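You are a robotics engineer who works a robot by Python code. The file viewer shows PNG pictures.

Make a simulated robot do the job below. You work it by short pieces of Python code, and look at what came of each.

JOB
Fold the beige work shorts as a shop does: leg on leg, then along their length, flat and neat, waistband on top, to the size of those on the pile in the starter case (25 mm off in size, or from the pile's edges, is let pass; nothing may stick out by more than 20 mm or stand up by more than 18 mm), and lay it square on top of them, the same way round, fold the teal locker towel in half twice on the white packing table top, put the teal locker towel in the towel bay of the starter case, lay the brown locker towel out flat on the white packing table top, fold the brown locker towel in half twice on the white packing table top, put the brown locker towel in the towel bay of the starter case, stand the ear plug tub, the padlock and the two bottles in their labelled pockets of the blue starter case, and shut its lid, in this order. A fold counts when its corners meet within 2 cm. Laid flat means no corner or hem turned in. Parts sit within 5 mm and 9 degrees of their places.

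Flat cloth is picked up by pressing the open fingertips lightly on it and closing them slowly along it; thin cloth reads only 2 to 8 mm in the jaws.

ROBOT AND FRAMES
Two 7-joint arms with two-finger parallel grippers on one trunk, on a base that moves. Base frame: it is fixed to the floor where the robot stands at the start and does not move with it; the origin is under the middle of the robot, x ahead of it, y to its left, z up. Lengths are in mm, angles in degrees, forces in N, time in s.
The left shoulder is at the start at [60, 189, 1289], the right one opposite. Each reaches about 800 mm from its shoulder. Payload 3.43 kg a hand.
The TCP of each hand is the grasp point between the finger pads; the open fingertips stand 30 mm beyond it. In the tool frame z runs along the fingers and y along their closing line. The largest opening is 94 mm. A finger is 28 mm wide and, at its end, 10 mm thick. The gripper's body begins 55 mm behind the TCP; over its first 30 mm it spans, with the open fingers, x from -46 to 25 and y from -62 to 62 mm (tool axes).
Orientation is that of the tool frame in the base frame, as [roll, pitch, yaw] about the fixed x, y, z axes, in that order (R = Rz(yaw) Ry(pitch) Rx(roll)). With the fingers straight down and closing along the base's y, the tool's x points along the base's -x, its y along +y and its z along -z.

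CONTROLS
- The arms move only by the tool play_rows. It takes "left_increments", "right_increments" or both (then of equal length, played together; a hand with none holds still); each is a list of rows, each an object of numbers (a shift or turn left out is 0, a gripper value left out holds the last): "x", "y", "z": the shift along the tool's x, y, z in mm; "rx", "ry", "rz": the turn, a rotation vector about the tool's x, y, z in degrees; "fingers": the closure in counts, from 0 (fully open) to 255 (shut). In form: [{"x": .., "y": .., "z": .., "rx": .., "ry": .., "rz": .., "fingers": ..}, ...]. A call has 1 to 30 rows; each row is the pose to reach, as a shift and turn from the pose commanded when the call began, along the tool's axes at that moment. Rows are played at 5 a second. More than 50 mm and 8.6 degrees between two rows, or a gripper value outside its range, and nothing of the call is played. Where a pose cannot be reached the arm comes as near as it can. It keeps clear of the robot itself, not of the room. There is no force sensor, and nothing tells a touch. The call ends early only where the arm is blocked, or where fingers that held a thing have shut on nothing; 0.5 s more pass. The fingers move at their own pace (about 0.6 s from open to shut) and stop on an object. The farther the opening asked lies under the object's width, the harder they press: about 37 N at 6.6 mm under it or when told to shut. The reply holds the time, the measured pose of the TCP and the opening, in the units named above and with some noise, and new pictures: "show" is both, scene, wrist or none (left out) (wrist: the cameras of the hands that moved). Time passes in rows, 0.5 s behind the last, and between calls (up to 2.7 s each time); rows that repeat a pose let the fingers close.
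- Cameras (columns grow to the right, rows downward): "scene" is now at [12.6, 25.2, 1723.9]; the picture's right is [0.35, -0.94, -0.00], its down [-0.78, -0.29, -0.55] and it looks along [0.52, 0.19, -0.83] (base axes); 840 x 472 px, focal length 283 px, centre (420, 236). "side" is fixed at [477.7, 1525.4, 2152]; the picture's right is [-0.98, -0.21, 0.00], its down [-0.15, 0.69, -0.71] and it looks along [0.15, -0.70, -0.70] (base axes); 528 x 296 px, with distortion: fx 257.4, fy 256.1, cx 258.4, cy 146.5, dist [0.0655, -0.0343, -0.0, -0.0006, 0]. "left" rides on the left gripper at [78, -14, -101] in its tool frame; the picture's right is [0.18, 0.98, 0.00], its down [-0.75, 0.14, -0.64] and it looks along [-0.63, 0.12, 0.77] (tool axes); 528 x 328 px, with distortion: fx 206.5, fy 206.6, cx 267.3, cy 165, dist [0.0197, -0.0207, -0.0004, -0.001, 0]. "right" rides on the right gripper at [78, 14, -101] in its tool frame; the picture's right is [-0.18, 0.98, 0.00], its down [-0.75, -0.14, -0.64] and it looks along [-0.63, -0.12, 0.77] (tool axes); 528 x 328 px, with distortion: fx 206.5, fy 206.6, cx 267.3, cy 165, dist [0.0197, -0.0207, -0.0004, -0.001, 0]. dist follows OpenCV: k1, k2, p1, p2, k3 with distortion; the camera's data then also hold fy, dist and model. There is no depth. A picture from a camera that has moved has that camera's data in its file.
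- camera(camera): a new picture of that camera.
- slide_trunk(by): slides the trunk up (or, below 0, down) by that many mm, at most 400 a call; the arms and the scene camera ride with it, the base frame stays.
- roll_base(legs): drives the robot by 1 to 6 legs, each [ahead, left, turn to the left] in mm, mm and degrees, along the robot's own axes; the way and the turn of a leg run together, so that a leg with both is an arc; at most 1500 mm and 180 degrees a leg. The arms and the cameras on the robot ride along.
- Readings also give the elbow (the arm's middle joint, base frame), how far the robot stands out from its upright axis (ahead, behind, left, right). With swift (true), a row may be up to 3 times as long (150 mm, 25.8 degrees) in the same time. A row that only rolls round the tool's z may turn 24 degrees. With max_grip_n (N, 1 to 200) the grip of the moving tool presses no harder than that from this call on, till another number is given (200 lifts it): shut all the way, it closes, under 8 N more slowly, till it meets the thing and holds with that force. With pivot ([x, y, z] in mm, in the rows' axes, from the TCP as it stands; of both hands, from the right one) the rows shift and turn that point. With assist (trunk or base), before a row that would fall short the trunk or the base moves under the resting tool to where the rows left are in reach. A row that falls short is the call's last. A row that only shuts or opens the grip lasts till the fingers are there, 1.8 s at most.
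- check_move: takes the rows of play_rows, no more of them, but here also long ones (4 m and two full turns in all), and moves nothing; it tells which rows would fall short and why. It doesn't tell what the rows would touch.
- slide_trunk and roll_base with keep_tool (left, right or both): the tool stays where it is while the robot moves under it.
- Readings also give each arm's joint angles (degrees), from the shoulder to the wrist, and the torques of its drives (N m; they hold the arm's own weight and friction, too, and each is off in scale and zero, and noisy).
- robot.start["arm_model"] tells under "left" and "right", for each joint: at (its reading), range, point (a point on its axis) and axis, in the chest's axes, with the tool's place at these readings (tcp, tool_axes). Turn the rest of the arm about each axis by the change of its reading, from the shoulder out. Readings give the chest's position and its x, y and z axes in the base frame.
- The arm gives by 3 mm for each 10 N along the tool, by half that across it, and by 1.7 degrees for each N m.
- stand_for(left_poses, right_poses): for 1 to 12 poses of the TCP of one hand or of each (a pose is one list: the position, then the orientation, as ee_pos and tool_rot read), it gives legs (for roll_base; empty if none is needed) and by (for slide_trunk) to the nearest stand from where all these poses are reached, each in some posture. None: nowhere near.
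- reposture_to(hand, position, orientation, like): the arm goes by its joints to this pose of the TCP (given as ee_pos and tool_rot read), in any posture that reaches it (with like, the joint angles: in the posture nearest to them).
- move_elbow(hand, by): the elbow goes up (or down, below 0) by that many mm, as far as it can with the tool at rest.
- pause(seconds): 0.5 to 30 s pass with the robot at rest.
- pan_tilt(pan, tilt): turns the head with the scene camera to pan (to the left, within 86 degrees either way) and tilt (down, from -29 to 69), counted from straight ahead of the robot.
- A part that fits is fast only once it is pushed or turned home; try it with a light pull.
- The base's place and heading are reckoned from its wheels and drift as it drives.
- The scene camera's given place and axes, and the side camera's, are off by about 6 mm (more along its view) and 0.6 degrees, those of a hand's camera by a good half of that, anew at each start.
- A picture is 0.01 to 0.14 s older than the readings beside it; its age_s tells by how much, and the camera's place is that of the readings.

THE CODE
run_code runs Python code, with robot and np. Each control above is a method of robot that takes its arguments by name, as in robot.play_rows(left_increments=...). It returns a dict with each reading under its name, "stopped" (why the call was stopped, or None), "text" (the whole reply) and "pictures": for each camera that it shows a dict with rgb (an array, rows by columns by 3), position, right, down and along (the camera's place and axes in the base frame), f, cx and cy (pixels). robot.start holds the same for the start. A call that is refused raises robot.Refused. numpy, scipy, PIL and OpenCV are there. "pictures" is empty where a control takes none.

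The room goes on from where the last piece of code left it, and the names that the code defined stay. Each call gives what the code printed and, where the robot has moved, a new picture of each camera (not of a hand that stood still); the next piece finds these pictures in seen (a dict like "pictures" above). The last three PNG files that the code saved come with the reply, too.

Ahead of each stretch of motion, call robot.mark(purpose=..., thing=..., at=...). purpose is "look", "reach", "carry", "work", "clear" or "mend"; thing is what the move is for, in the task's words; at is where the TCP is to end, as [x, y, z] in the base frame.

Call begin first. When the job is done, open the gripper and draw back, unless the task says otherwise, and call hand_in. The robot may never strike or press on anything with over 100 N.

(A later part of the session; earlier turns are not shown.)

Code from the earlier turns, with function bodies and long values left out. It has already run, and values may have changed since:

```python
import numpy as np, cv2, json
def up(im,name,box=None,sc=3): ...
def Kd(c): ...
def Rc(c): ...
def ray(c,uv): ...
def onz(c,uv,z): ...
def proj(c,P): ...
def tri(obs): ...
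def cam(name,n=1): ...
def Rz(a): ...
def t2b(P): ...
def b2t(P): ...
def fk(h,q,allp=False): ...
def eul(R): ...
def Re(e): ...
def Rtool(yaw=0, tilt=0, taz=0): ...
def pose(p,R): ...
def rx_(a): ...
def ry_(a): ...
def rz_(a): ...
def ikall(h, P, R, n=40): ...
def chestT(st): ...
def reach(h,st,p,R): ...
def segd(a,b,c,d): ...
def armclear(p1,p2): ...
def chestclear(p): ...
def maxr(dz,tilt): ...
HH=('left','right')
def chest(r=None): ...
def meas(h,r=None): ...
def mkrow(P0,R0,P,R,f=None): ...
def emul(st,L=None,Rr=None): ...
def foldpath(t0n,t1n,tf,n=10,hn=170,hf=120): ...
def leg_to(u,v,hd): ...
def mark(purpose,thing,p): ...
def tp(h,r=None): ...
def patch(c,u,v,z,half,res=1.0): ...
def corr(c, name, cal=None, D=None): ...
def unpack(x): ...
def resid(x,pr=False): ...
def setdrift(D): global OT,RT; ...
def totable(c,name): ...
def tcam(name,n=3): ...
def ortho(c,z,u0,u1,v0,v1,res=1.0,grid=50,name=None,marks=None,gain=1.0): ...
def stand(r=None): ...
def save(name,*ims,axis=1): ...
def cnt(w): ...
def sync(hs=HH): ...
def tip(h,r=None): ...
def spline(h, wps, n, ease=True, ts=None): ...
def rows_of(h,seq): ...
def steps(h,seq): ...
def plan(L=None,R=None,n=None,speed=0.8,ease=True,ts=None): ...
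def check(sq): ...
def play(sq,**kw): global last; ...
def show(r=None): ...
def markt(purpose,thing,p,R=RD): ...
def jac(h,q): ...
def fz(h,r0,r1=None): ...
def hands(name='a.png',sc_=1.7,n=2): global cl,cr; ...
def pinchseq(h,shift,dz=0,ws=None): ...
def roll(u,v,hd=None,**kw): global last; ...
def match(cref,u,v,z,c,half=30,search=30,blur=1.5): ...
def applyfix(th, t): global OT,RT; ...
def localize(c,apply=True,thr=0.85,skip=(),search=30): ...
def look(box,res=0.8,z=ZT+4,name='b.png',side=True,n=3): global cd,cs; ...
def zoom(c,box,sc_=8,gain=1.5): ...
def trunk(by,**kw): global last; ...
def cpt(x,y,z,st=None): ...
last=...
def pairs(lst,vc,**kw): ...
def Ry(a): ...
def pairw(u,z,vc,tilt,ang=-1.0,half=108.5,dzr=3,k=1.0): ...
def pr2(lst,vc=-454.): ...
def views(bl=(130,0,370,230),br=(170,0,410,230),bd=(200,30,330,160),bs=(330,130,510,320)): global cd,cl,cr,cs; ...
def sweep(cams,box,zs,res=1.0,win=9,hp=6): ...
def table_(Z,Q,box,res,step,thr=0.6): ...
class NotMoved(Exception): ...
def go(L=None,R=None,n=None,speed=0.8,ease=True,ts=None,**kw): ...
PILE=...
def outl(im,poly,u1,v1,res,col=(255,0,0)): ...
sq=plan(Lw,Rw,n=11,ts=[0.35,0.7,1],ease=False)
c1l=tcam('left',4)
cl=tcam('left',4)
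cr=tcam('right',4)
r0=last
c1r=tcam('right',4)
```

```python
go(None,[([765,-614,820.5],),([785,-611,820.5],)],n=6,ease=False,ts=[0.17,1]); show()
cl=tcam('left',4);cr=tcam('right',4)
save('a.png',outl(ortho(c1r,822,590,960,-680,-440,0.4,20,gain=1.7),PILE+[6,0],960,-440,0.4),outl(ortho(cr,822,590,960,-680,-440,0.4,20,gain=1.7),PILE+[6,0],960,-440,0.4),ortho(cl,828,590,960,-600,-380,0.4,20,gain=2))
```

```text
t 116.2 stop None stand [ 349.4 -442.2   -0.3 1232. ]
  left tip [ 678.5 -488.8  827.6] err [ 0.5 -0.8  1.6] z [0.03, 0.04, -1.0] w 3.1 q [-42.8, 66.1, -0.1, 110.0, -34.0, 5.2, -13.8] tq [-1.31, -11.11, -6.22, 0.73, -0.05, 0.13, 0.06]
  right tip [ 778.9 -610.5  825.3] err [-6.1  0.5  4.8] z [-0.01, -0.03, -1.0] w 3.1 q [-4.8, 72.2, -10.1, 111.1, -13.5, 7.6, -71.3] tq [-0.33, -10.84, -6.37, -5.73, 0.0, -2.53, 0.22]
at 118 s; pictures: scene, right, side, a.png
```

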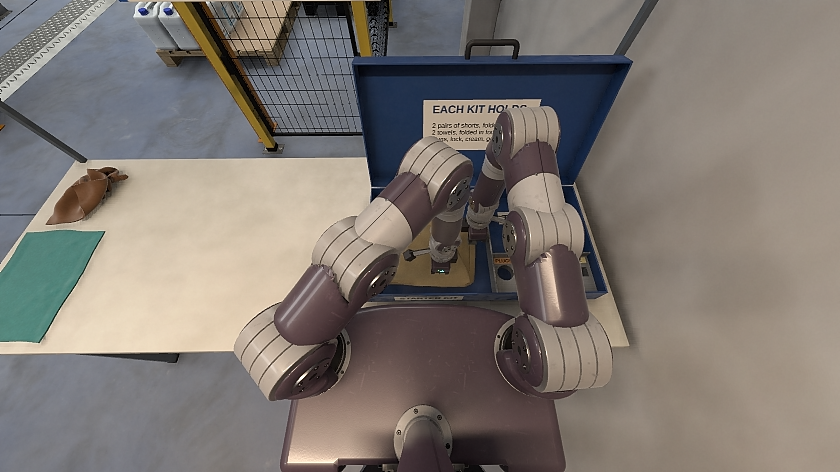

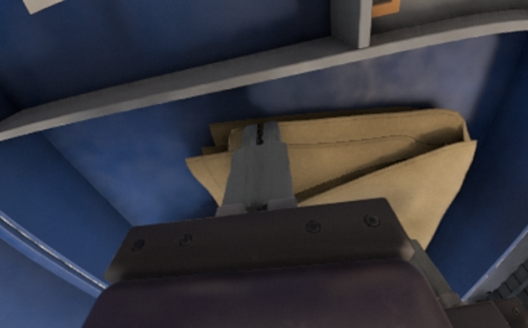

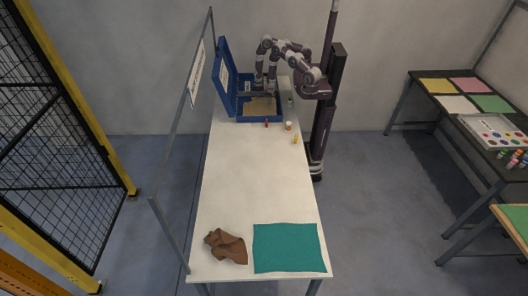

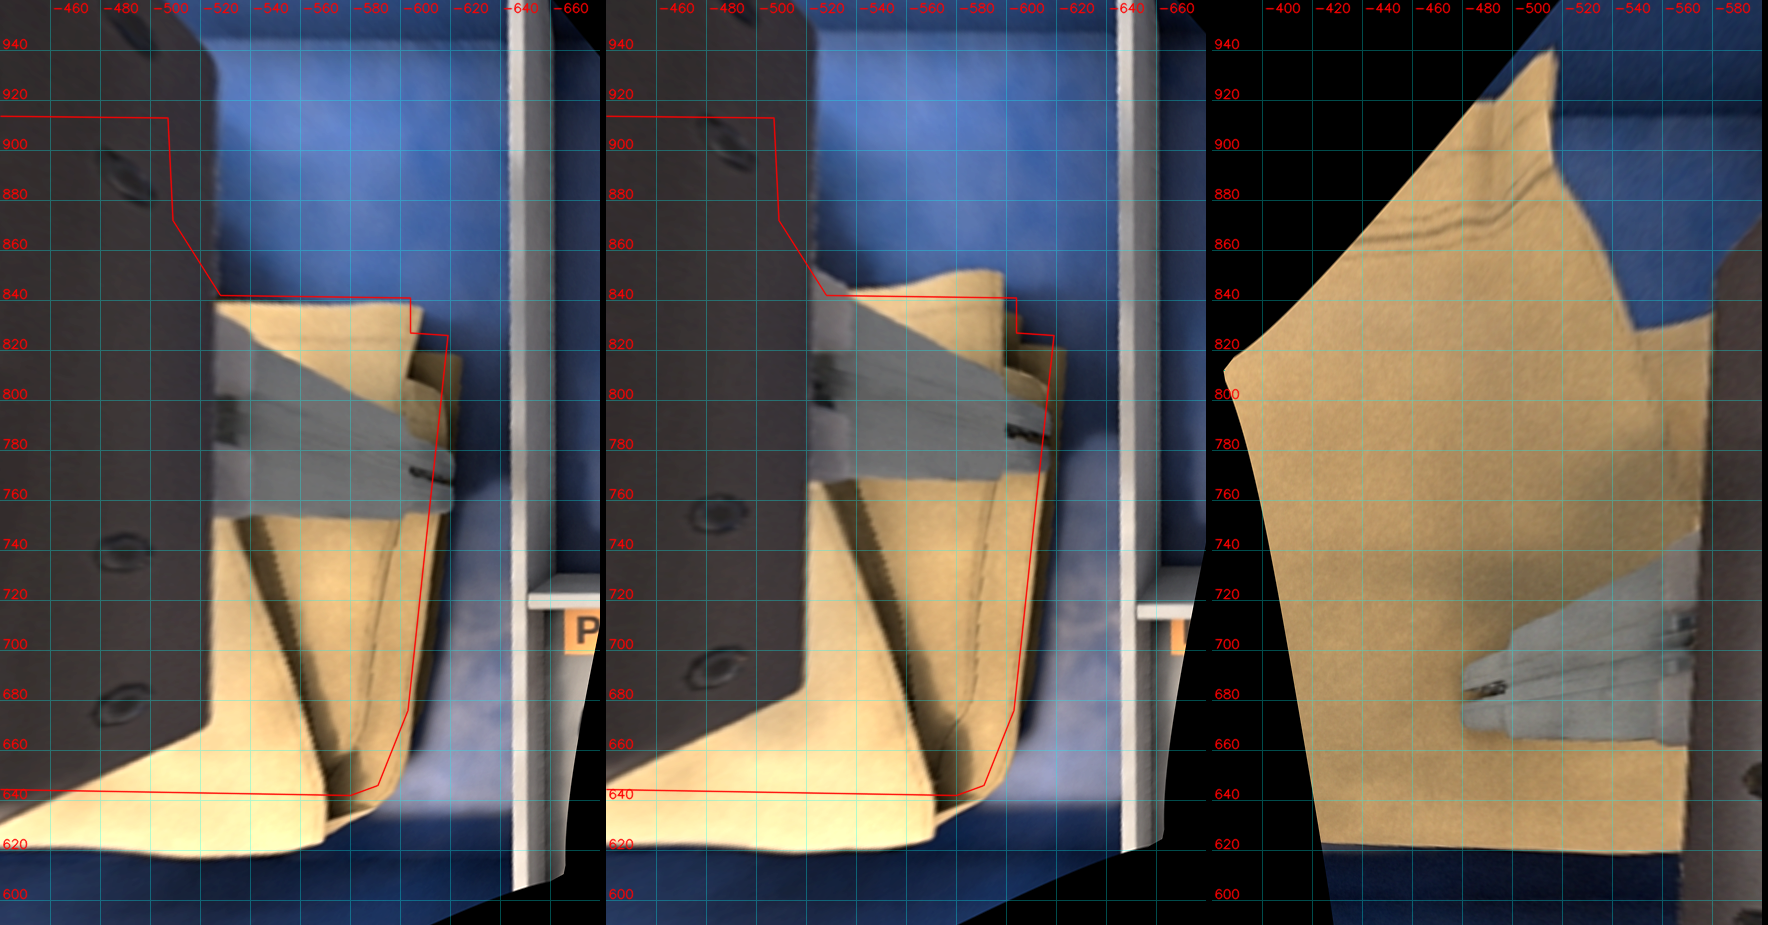

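```python
go(None,[([754,-612,821],)],n=5,ease=False); show()
c1r=tcam('right',3)
go(None,[([759,-614,834],),([762,-623,836],),([762,-624,816],)],n=5,ease=False,ts=[0.3,0.55,1]); show()
cr=tcam('right',3)
save('a.png',outl(ortho(c1r,822,590,960,-680,-440,0.4,20,gain=1.7),PILE+[6,0],960,-440,0.4),outl(ortho(cr,822,590,960,-680,-440,0.4,20,gain=1.7),PILE+[6,0],960,-440,0.4),zoom(cr,(180,90,340,200),4,1.8))
```

```text
t 122.1 stop None stand [ 349.4 -442.2   -0.3 1232.2]
  left tip [ 679.1 -489.3  827.5] err [ 1.1 -1.3  1.5] z [0.03, 0.04, -1.0] w 3.1 q [-42.8, 66.0, -0.2, 110.3, -33.7, 5.1, -14.1] tq [-0.14, -10.23, -6.15, 0.07, 0.0, 0.27, -0.01]
  right tip [ 760.3 -611.5  825.2] err [6.3 0.5 4.2] z [0.02, -0.02, -1.0] w 3.7 q [-4.7, 63.1, 5.6, 109.0, -44.8, 2.1, -39.6] tq [-0.7, -5.45, -0.4, 1.89, -0.01, 1.4, -0.18]
t 124.4 stop None stand [ 349.5 -442.3   -0.3 1232.4]
  left tip [ 677.9 -488.8  827.5] err [-0.1 -0.8  1.5] z [0.03, 0.04, -1.0] w 3.1 q [-42.8, 66.2, -0.3, 110.2, -33.5, 5.1, -14.4] tq [-0.68, -11.05, -6.65, -0.12, -0.06, 0.31, 0.11]
  right tip [ 761.8 -623.3  823.6] err [-0.2  0.7  7.6] z [0.01, -0.03, -1.0] w 2.4 q [-2.9, 66.2, 0.7, 110.5, -40.7, 2.7, -45.6] tq [-0.71, -4.21, -0.65, -0.37, -0.16, -0.04, -0.05]
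at 125 s; pictures: scene, right, side, a.png
```

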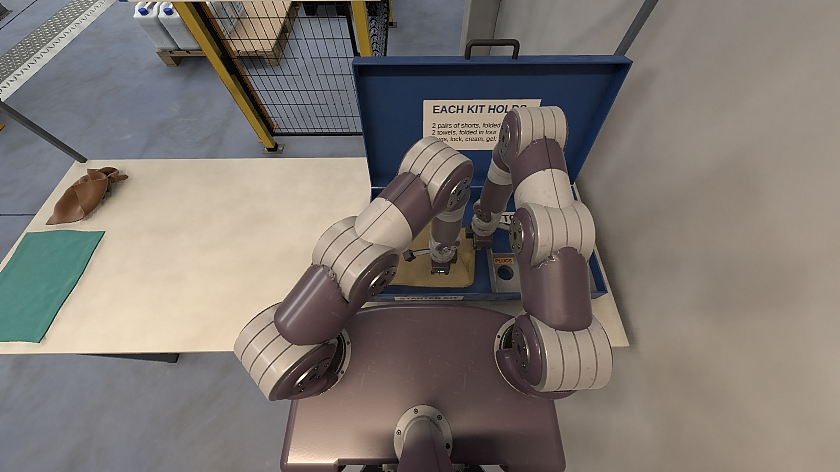

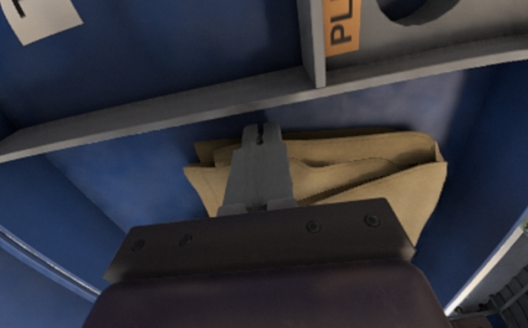

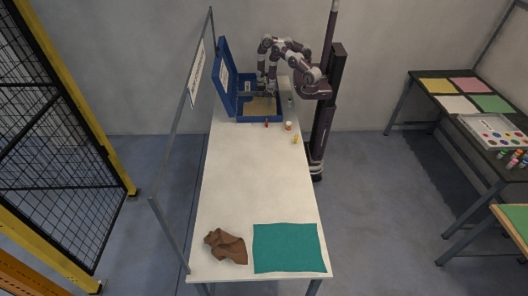

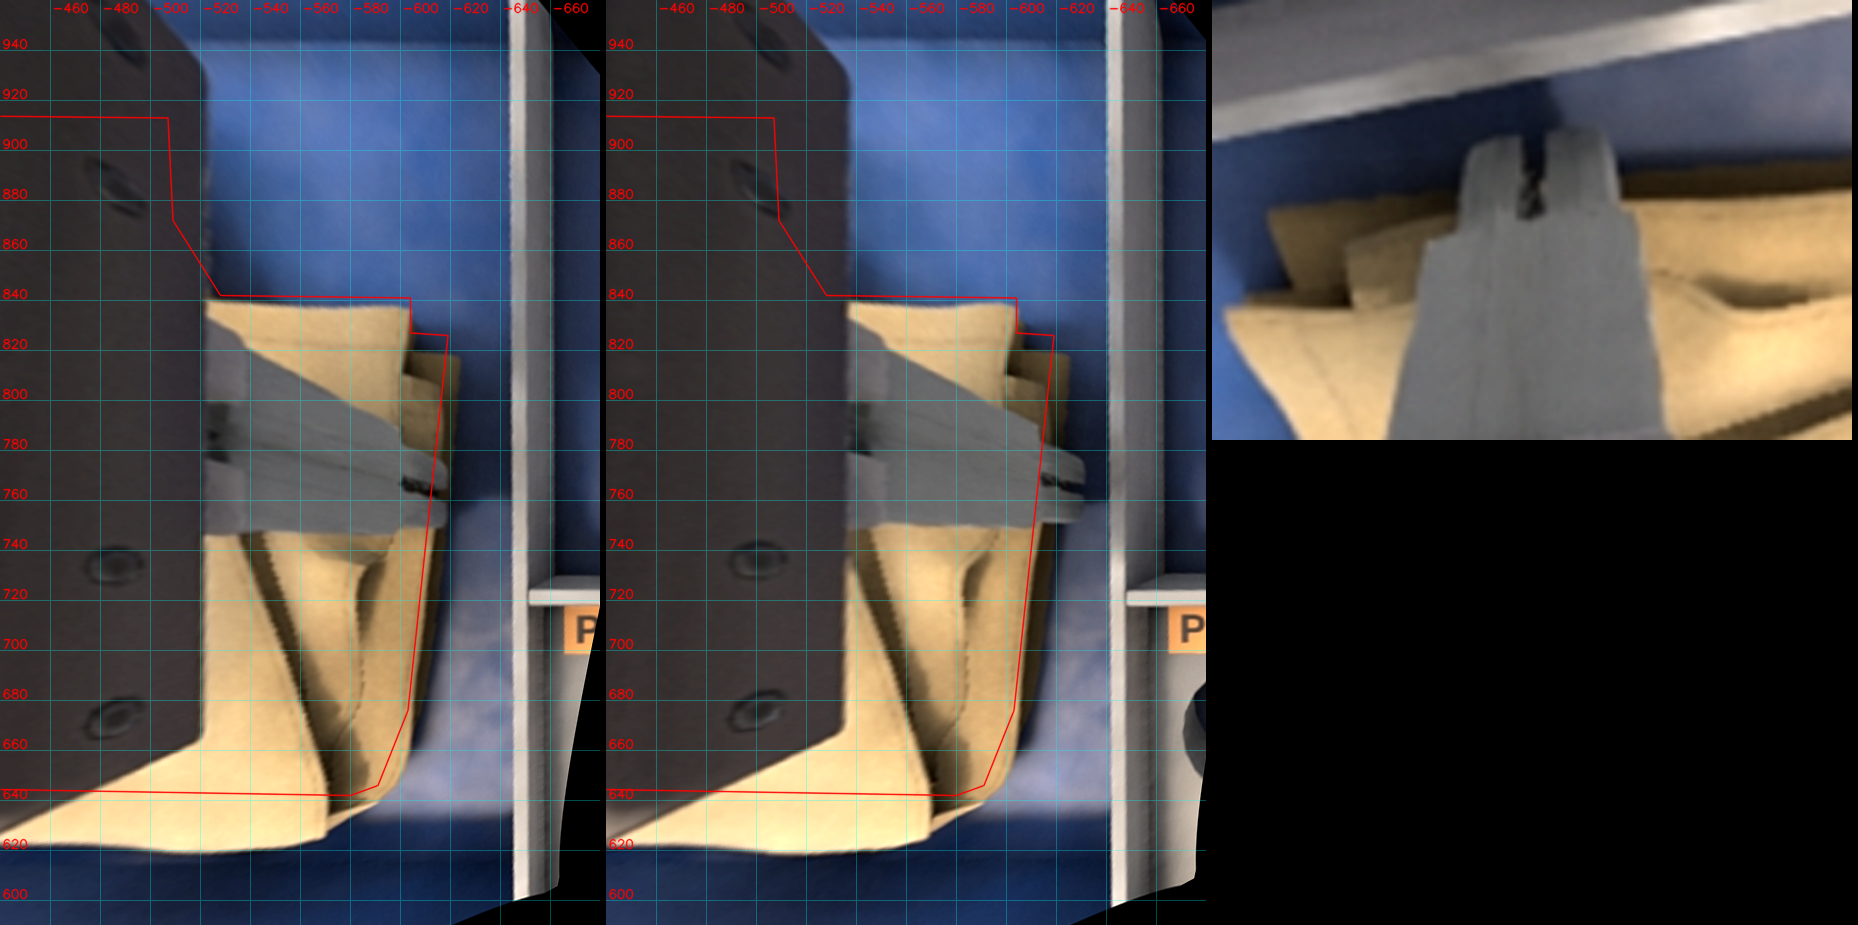

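```python
c1r=cr
go(None,[([763,-622,819],),([786,-619,819],)],n=6,ease=False,ts=[0.17,1]); show()
cl=tcam('left',4);cr=tcam('right',4)
save('a.png',outl(ortho(c1r,822,590,960,-680,-440,0.4,20,gain=1.7),PILE+[6,0],960,-440,0.4),outl(ortho(cr,822,590,960,-680,-440,0.4,20,gain=1.7),PILE+[6,0],960,-440,0.4),ortho(cl,828,590,960,-600,-380,0.4,20,gain=2))
```

```text
t 129.7 stop None stand [ 349.4 -442.2   -0.3 1232.2]
  left tip [ 678.7 -488.9  827.9] err [ 0.7 -0.9  1.9] z [0.03, 0.04, -1.0] w 3.1 q [-42.8, 66.1, -0.2, 110.1, -33.8, 5.3, -14.0] tq [-1.2, -11.04, -6.55, 0.64, 0.12, 0.18, -0.02]
  right tip [ 780.9 -618.4  824.2] err [-5.1  0.6  5.2] z [-0.01, -0.03, -1.0] w 3.1 q [-3.6, 71.6, -8.4, 109.7, -14.1, 7.8, -71.9] tq [-0.21, -10.46, -5.61, -5.83, -0.18, -2.34, 0.22]
at 131 s; pictures: scene, right, side, a.png
```

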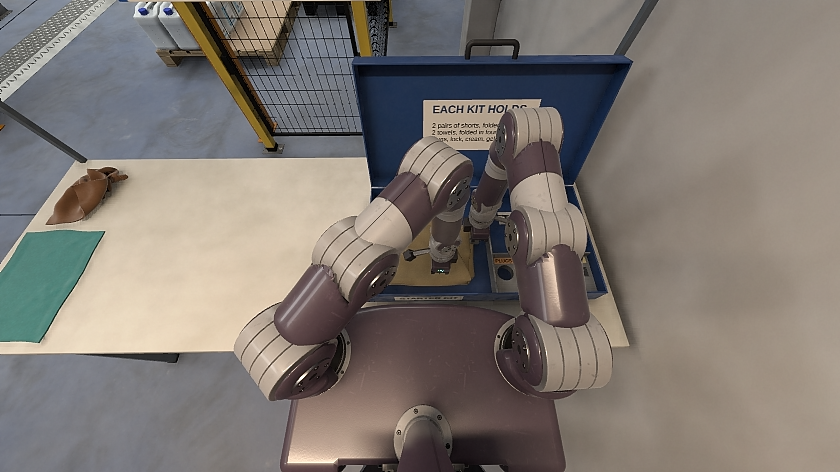

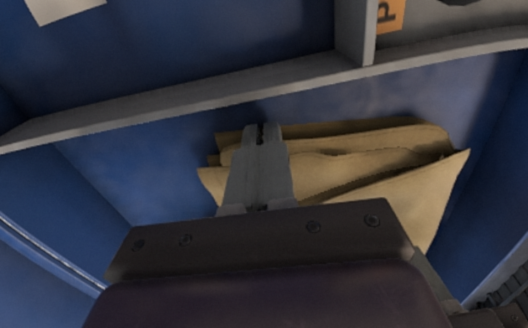

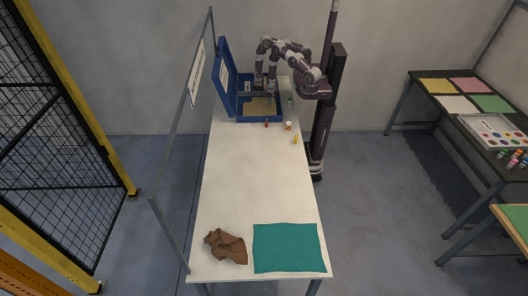

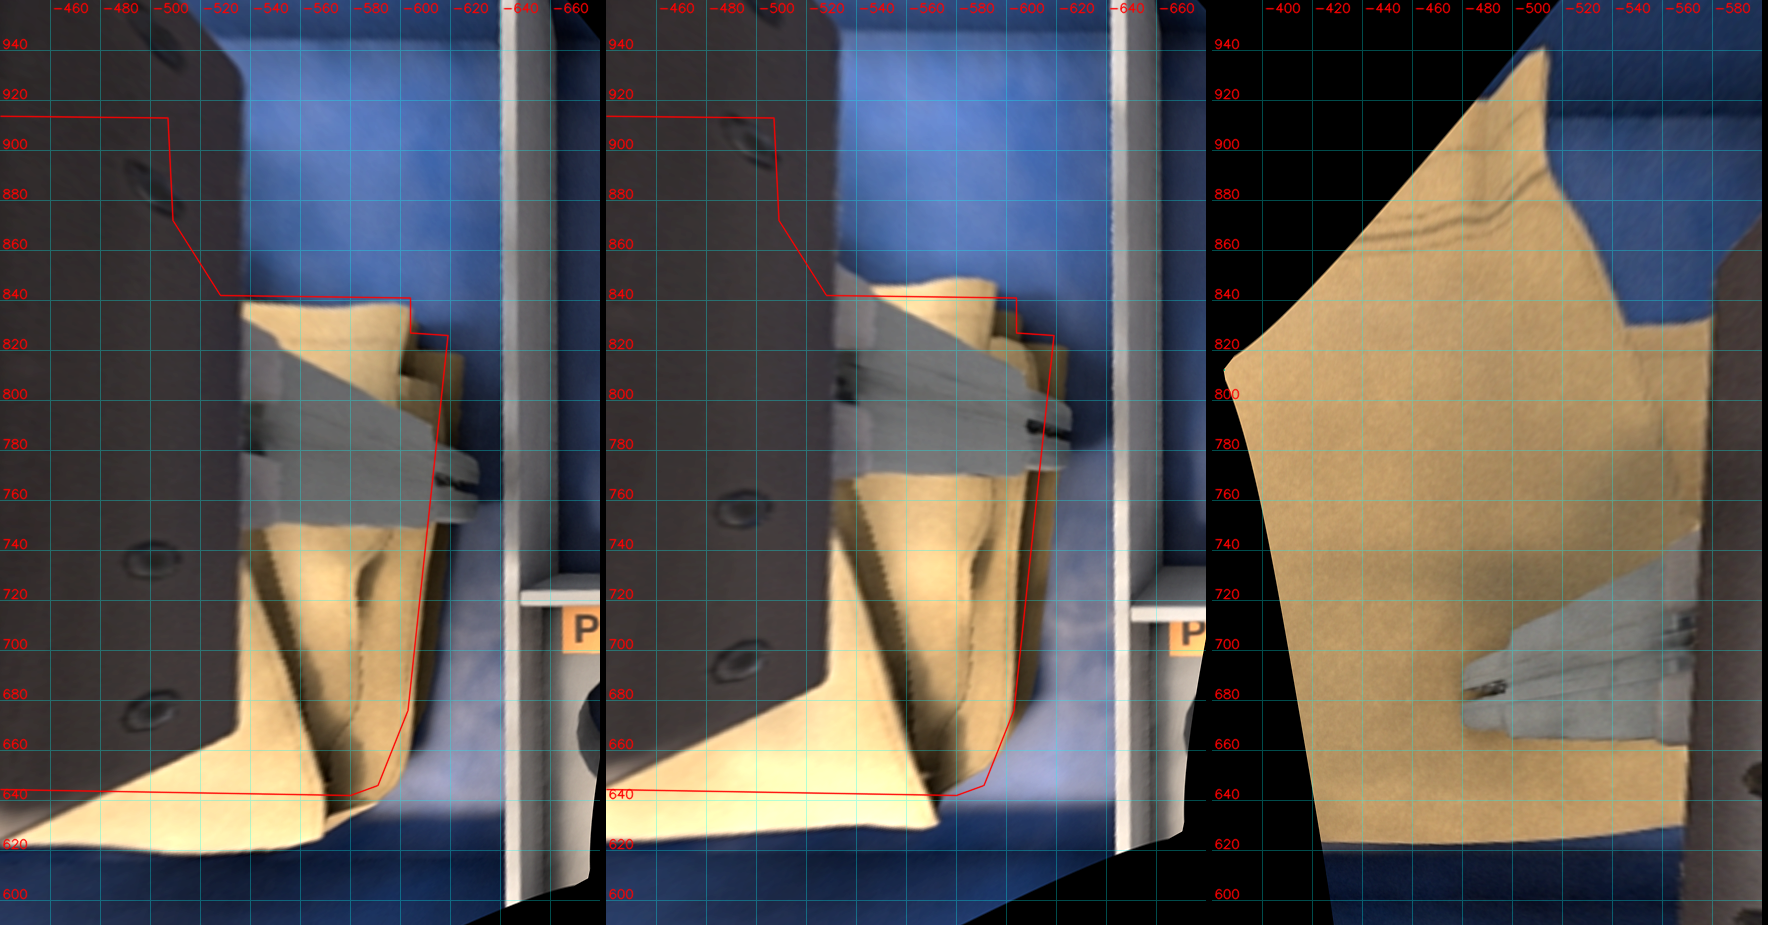

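```python
c1r=cr;c1l=cl
go([([678,-488,830],),([678,-488,830],)],[([786,-619,819],),([798,-617,819],)],n=5,ease=False,ts=[0.25,1]); show()
cl=tcam('left',4);cr=tcam('right',4);cs=tcam('scene',4)
save('a.png',outl(ortho(cr,822,590,960,-680,-440,0.4,20,gain=1.7),PILE+[6,0],960,-440,0.4),ortho(cl,828,590,960,-600,-380,0.4,20,gain=2),outl(ortho(cs,823,590,760,-660,-380,0.4,20),PILE,760,-380,0.4))
```

```text
t 136.3 stop None stand [ 349.5 -442.3   -0.3 1232.2]
  left tip [ 678.8 -488.   829.6] err [ 0.8 -0.  -0.4] z [0.03, 0.04, -1.0] w 3.4 q [-42.6, 66.1, -1.0, 110.7, -32.2, 5.4, -15.9] tq [-0.02, -12.15, -8.13, -0.09, 0.14, 0.26, 0.0]
  right tip [ 795.3 -616.7  824.3] err [-2.7  0.3  5.3] z [-0.0, -0.03, -1.0] w 3.1 q [-3.8, 72.6, -9.2, 106.9, -10.6, 10.2, -75.4] tq [-0.99, -10.27, -4.76, -4.71, -0.09, -1.82, 0.18]
at 136 s; pictures: scene, right, side, a.png
```

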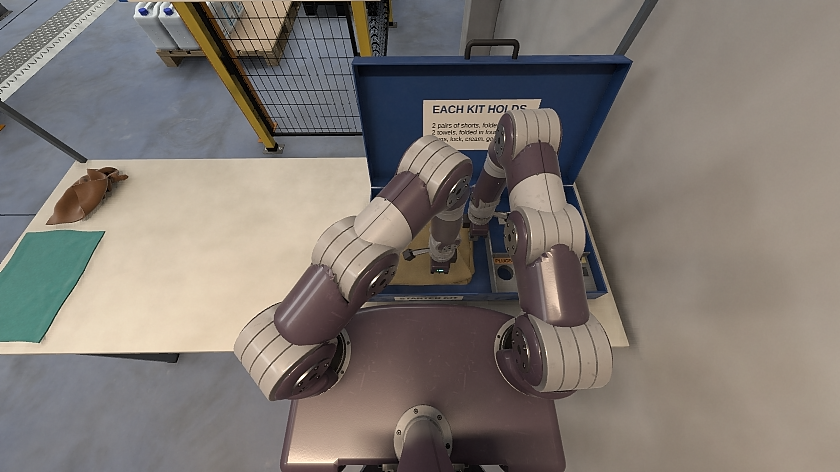

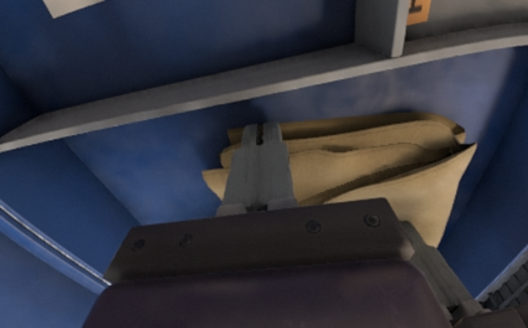

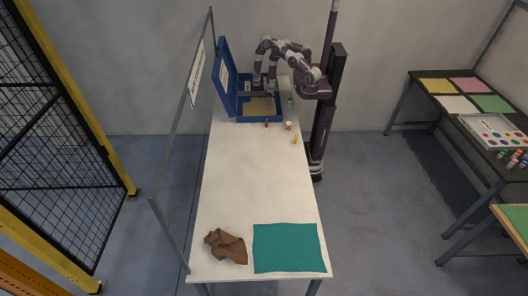

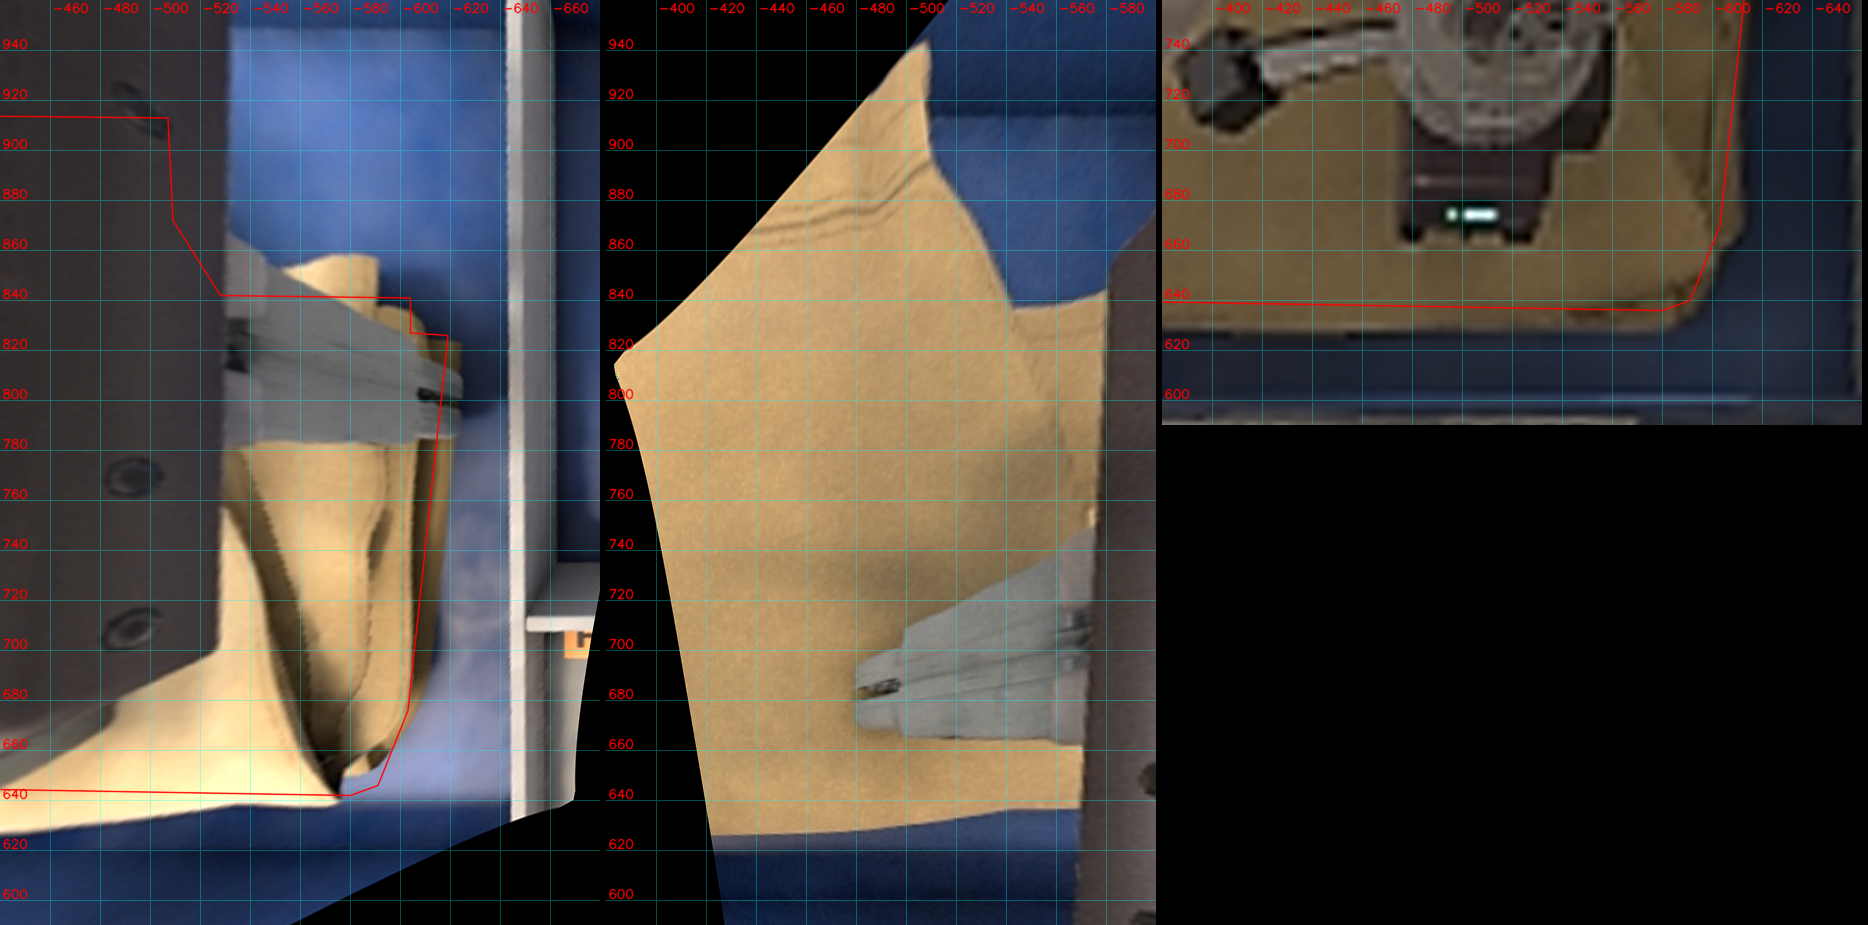

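```python
markt('clear','beige work shorts',[780,-580,885])
go([([678,-486,850],),([690,-440,885],Rtool(-91,5,80))],[([796,-617,848],),([770,-600,885],)],n=6); show()
c1l=tcam('left',8);c1r=tcam('right',8);cs=tcam('scene',6);cd=tcam('side',8)
save('a.png',outl(ortho(c1r,826,590,960,-680,-440,0.4,20,gain=1.7),PILE+[6,0],960,-440,0.4),outl(ortho(c1l,828,590,960,-640,-340,0.4,20,gain=2),PILE,960,-340,0.4))
save('b.png',zoom(c1l,(100,0,528,230),2.1,1.8),zoom(c1r,(60,0,488,230),2.1,1.8))
```

```text
t 138.7 stop None stand [ 349.4 -442.2   -0.3 1232.1]
  left tip [ 691.4 -439.7  884.6] err [ 1.4  0.3 -0.4] z [0.02, 0.08, -1.0] w 3.4 q [-36.3, 56.4, -2.4, 120.3, -29.8, 8.8, -24.8] tq [-0.47, -12.6, -8.6, -0.86, 0.06, 0.05, -0.01]
  right tip [ 771.4 -599.6  883.4] err [ 1.4  0.4 -1.6] z [0.0, -0.04, -1.0] w 4.1 q [-7.0, 60.2, -7.9, 118.4, -13.0, 9.5, -69.6] tq [-1.12, -13.96, -4.91, -2.34, -0.11, 0.22, 0.01]
at 139 s; pictures: scene, right, left, side, a.png, b.png
```

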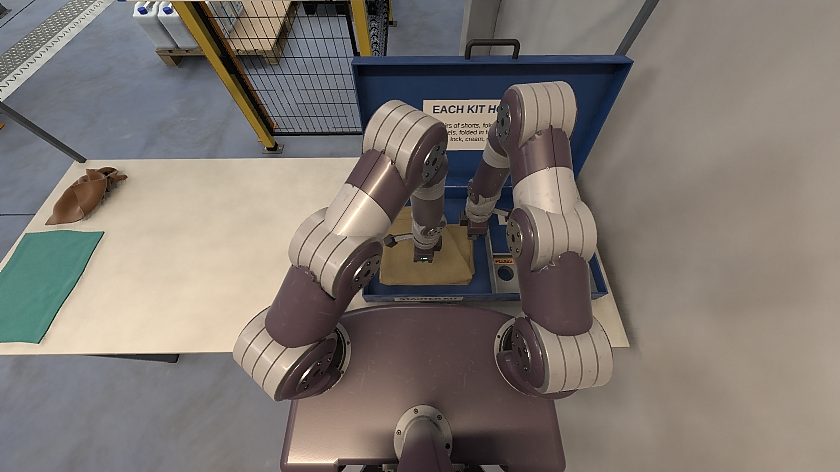

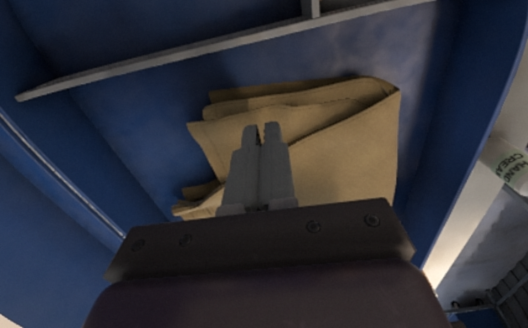

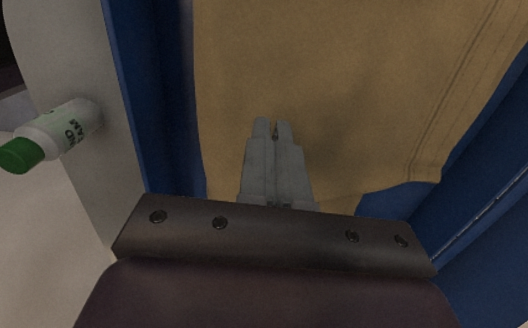

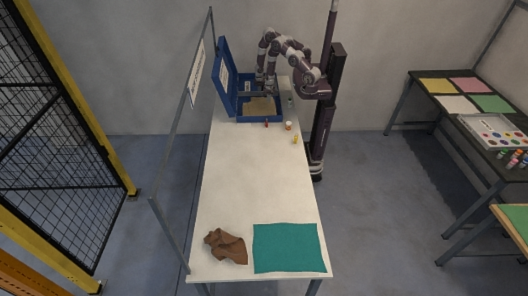

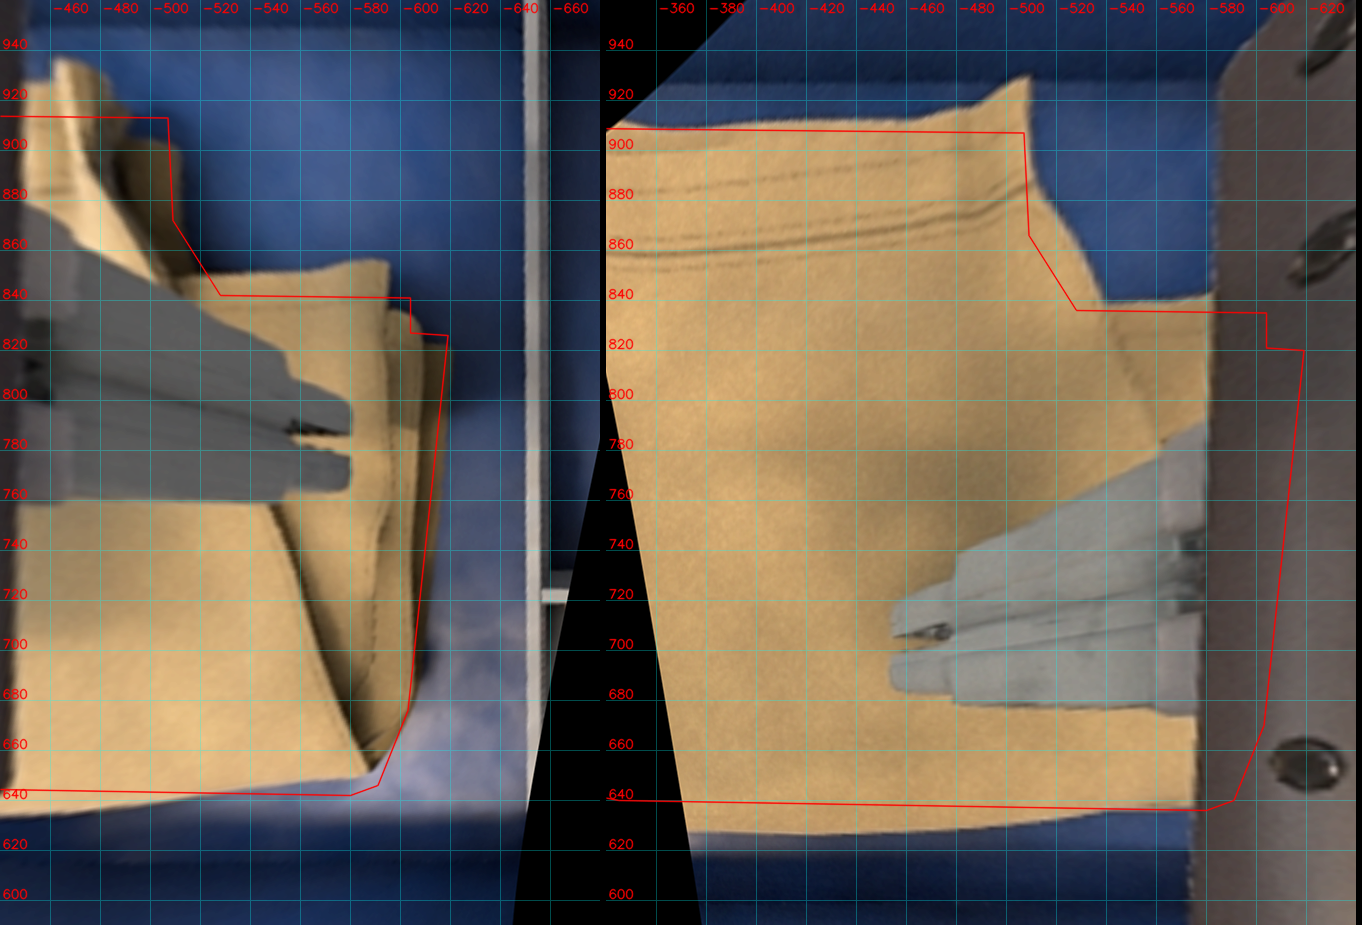

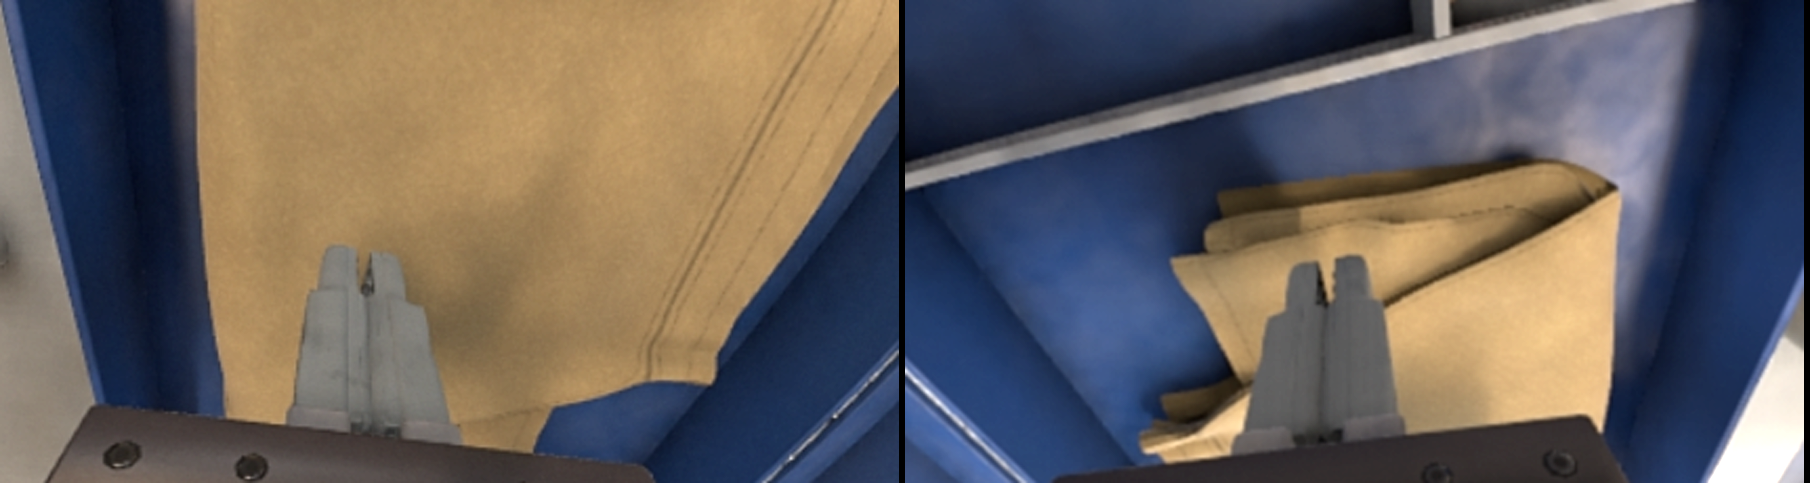

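```python
markt('work','beige work shorts',[860,-503,828])
go([([680,-340,900],Rtool(-75,4,80))],[([858,-507,872],Rtool(115,0),54)],n=6); show()
cl=tcam('left',8);cr=tcam('right',8);cs=tcam('scene',6)
box=(800,940,-560,-440); Z,Q=sweep([c1r,cr],box,np.arange(800,870,1.),win=4); table_(Z,Q,box,1,10)
save('a.png',zoom(cr,(120,20,400,220),3.5,1.8),ortho(cr,830,760,960,-620,-420,0.3,20,gain=1.7))
save('b.png',outl(ortho(cl,828,590,960,-640,-280,0.4,20,gain=2),PILE,960,-280,0.4),outl(ortho(cs,824,590,960,-660,-280,0.4,20),PILE,960,-280,0.4))
```

```text
t 141.0 stop None stand [ 349.4 -442.2   -0.3 1231.9]
  left tip [ 680.8 -339.2  899.2] err [ 0.8  0.8 -0.8] z [0.01, 0.07, -1.0] w 3.4 q [-20.7, 32.1, 32.3, 114.2, -61.1, 4.6, 7.1] tq [-0.52, -10.31, -8.38, -0.56, 0.03, 0.12, 0.05]
  right tip [ 859.2 -506.5  870.3] err [ 1.2  0.5 -1.7] z [0.0, -0.0, -1.0] w 54.1 q [-16.1, 73.1, -13.3, 91.8, -0.5, 28.2, -98.7] tq [-0.26, -15.56, -7.57, -3.39, -0.12, 0.11, 0.0]
       -440  -450  -460  -470  -480  -490  -500  -510  -520  -530  -540  -550
  940   848   869   869   801   838   812   812   806   811   820   825   822
  930     .     .     .     .     .     .   819   834     .     .     .   828
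  920   800     .     .     .     .     .   823   848   847     .   814   810
  910     .     .     .   830   837   822   824   827   800     .   816   817
  900     .     .   863     .   837   807   808   801   805   818   853   815
  890     .     .   801   817   837   827   806   800   805   821   869   847
  880     .     .   800   819   836   823   806   804   811     .     .   853
  870     .     .   800   810   833   844   803   811   801     .   852   840
  860   839   850     .     .   819   842   852   862     .   831   832   833
  850   838     .     .     .   861   868   842   861   831   831   831   831
  840   840     .     .   808     .     .     .     .   830   831   831   831
  830   846     .     .     .     .   850   816     .   867     .     .   852
  820     .     .   865   824   813     .     .     .     .     .     .     .
  810     .     .     .     .   811     .     .     .     .     .     .     .
at 141 s; pictures: scene, right, left, side, a.png, b.png
```

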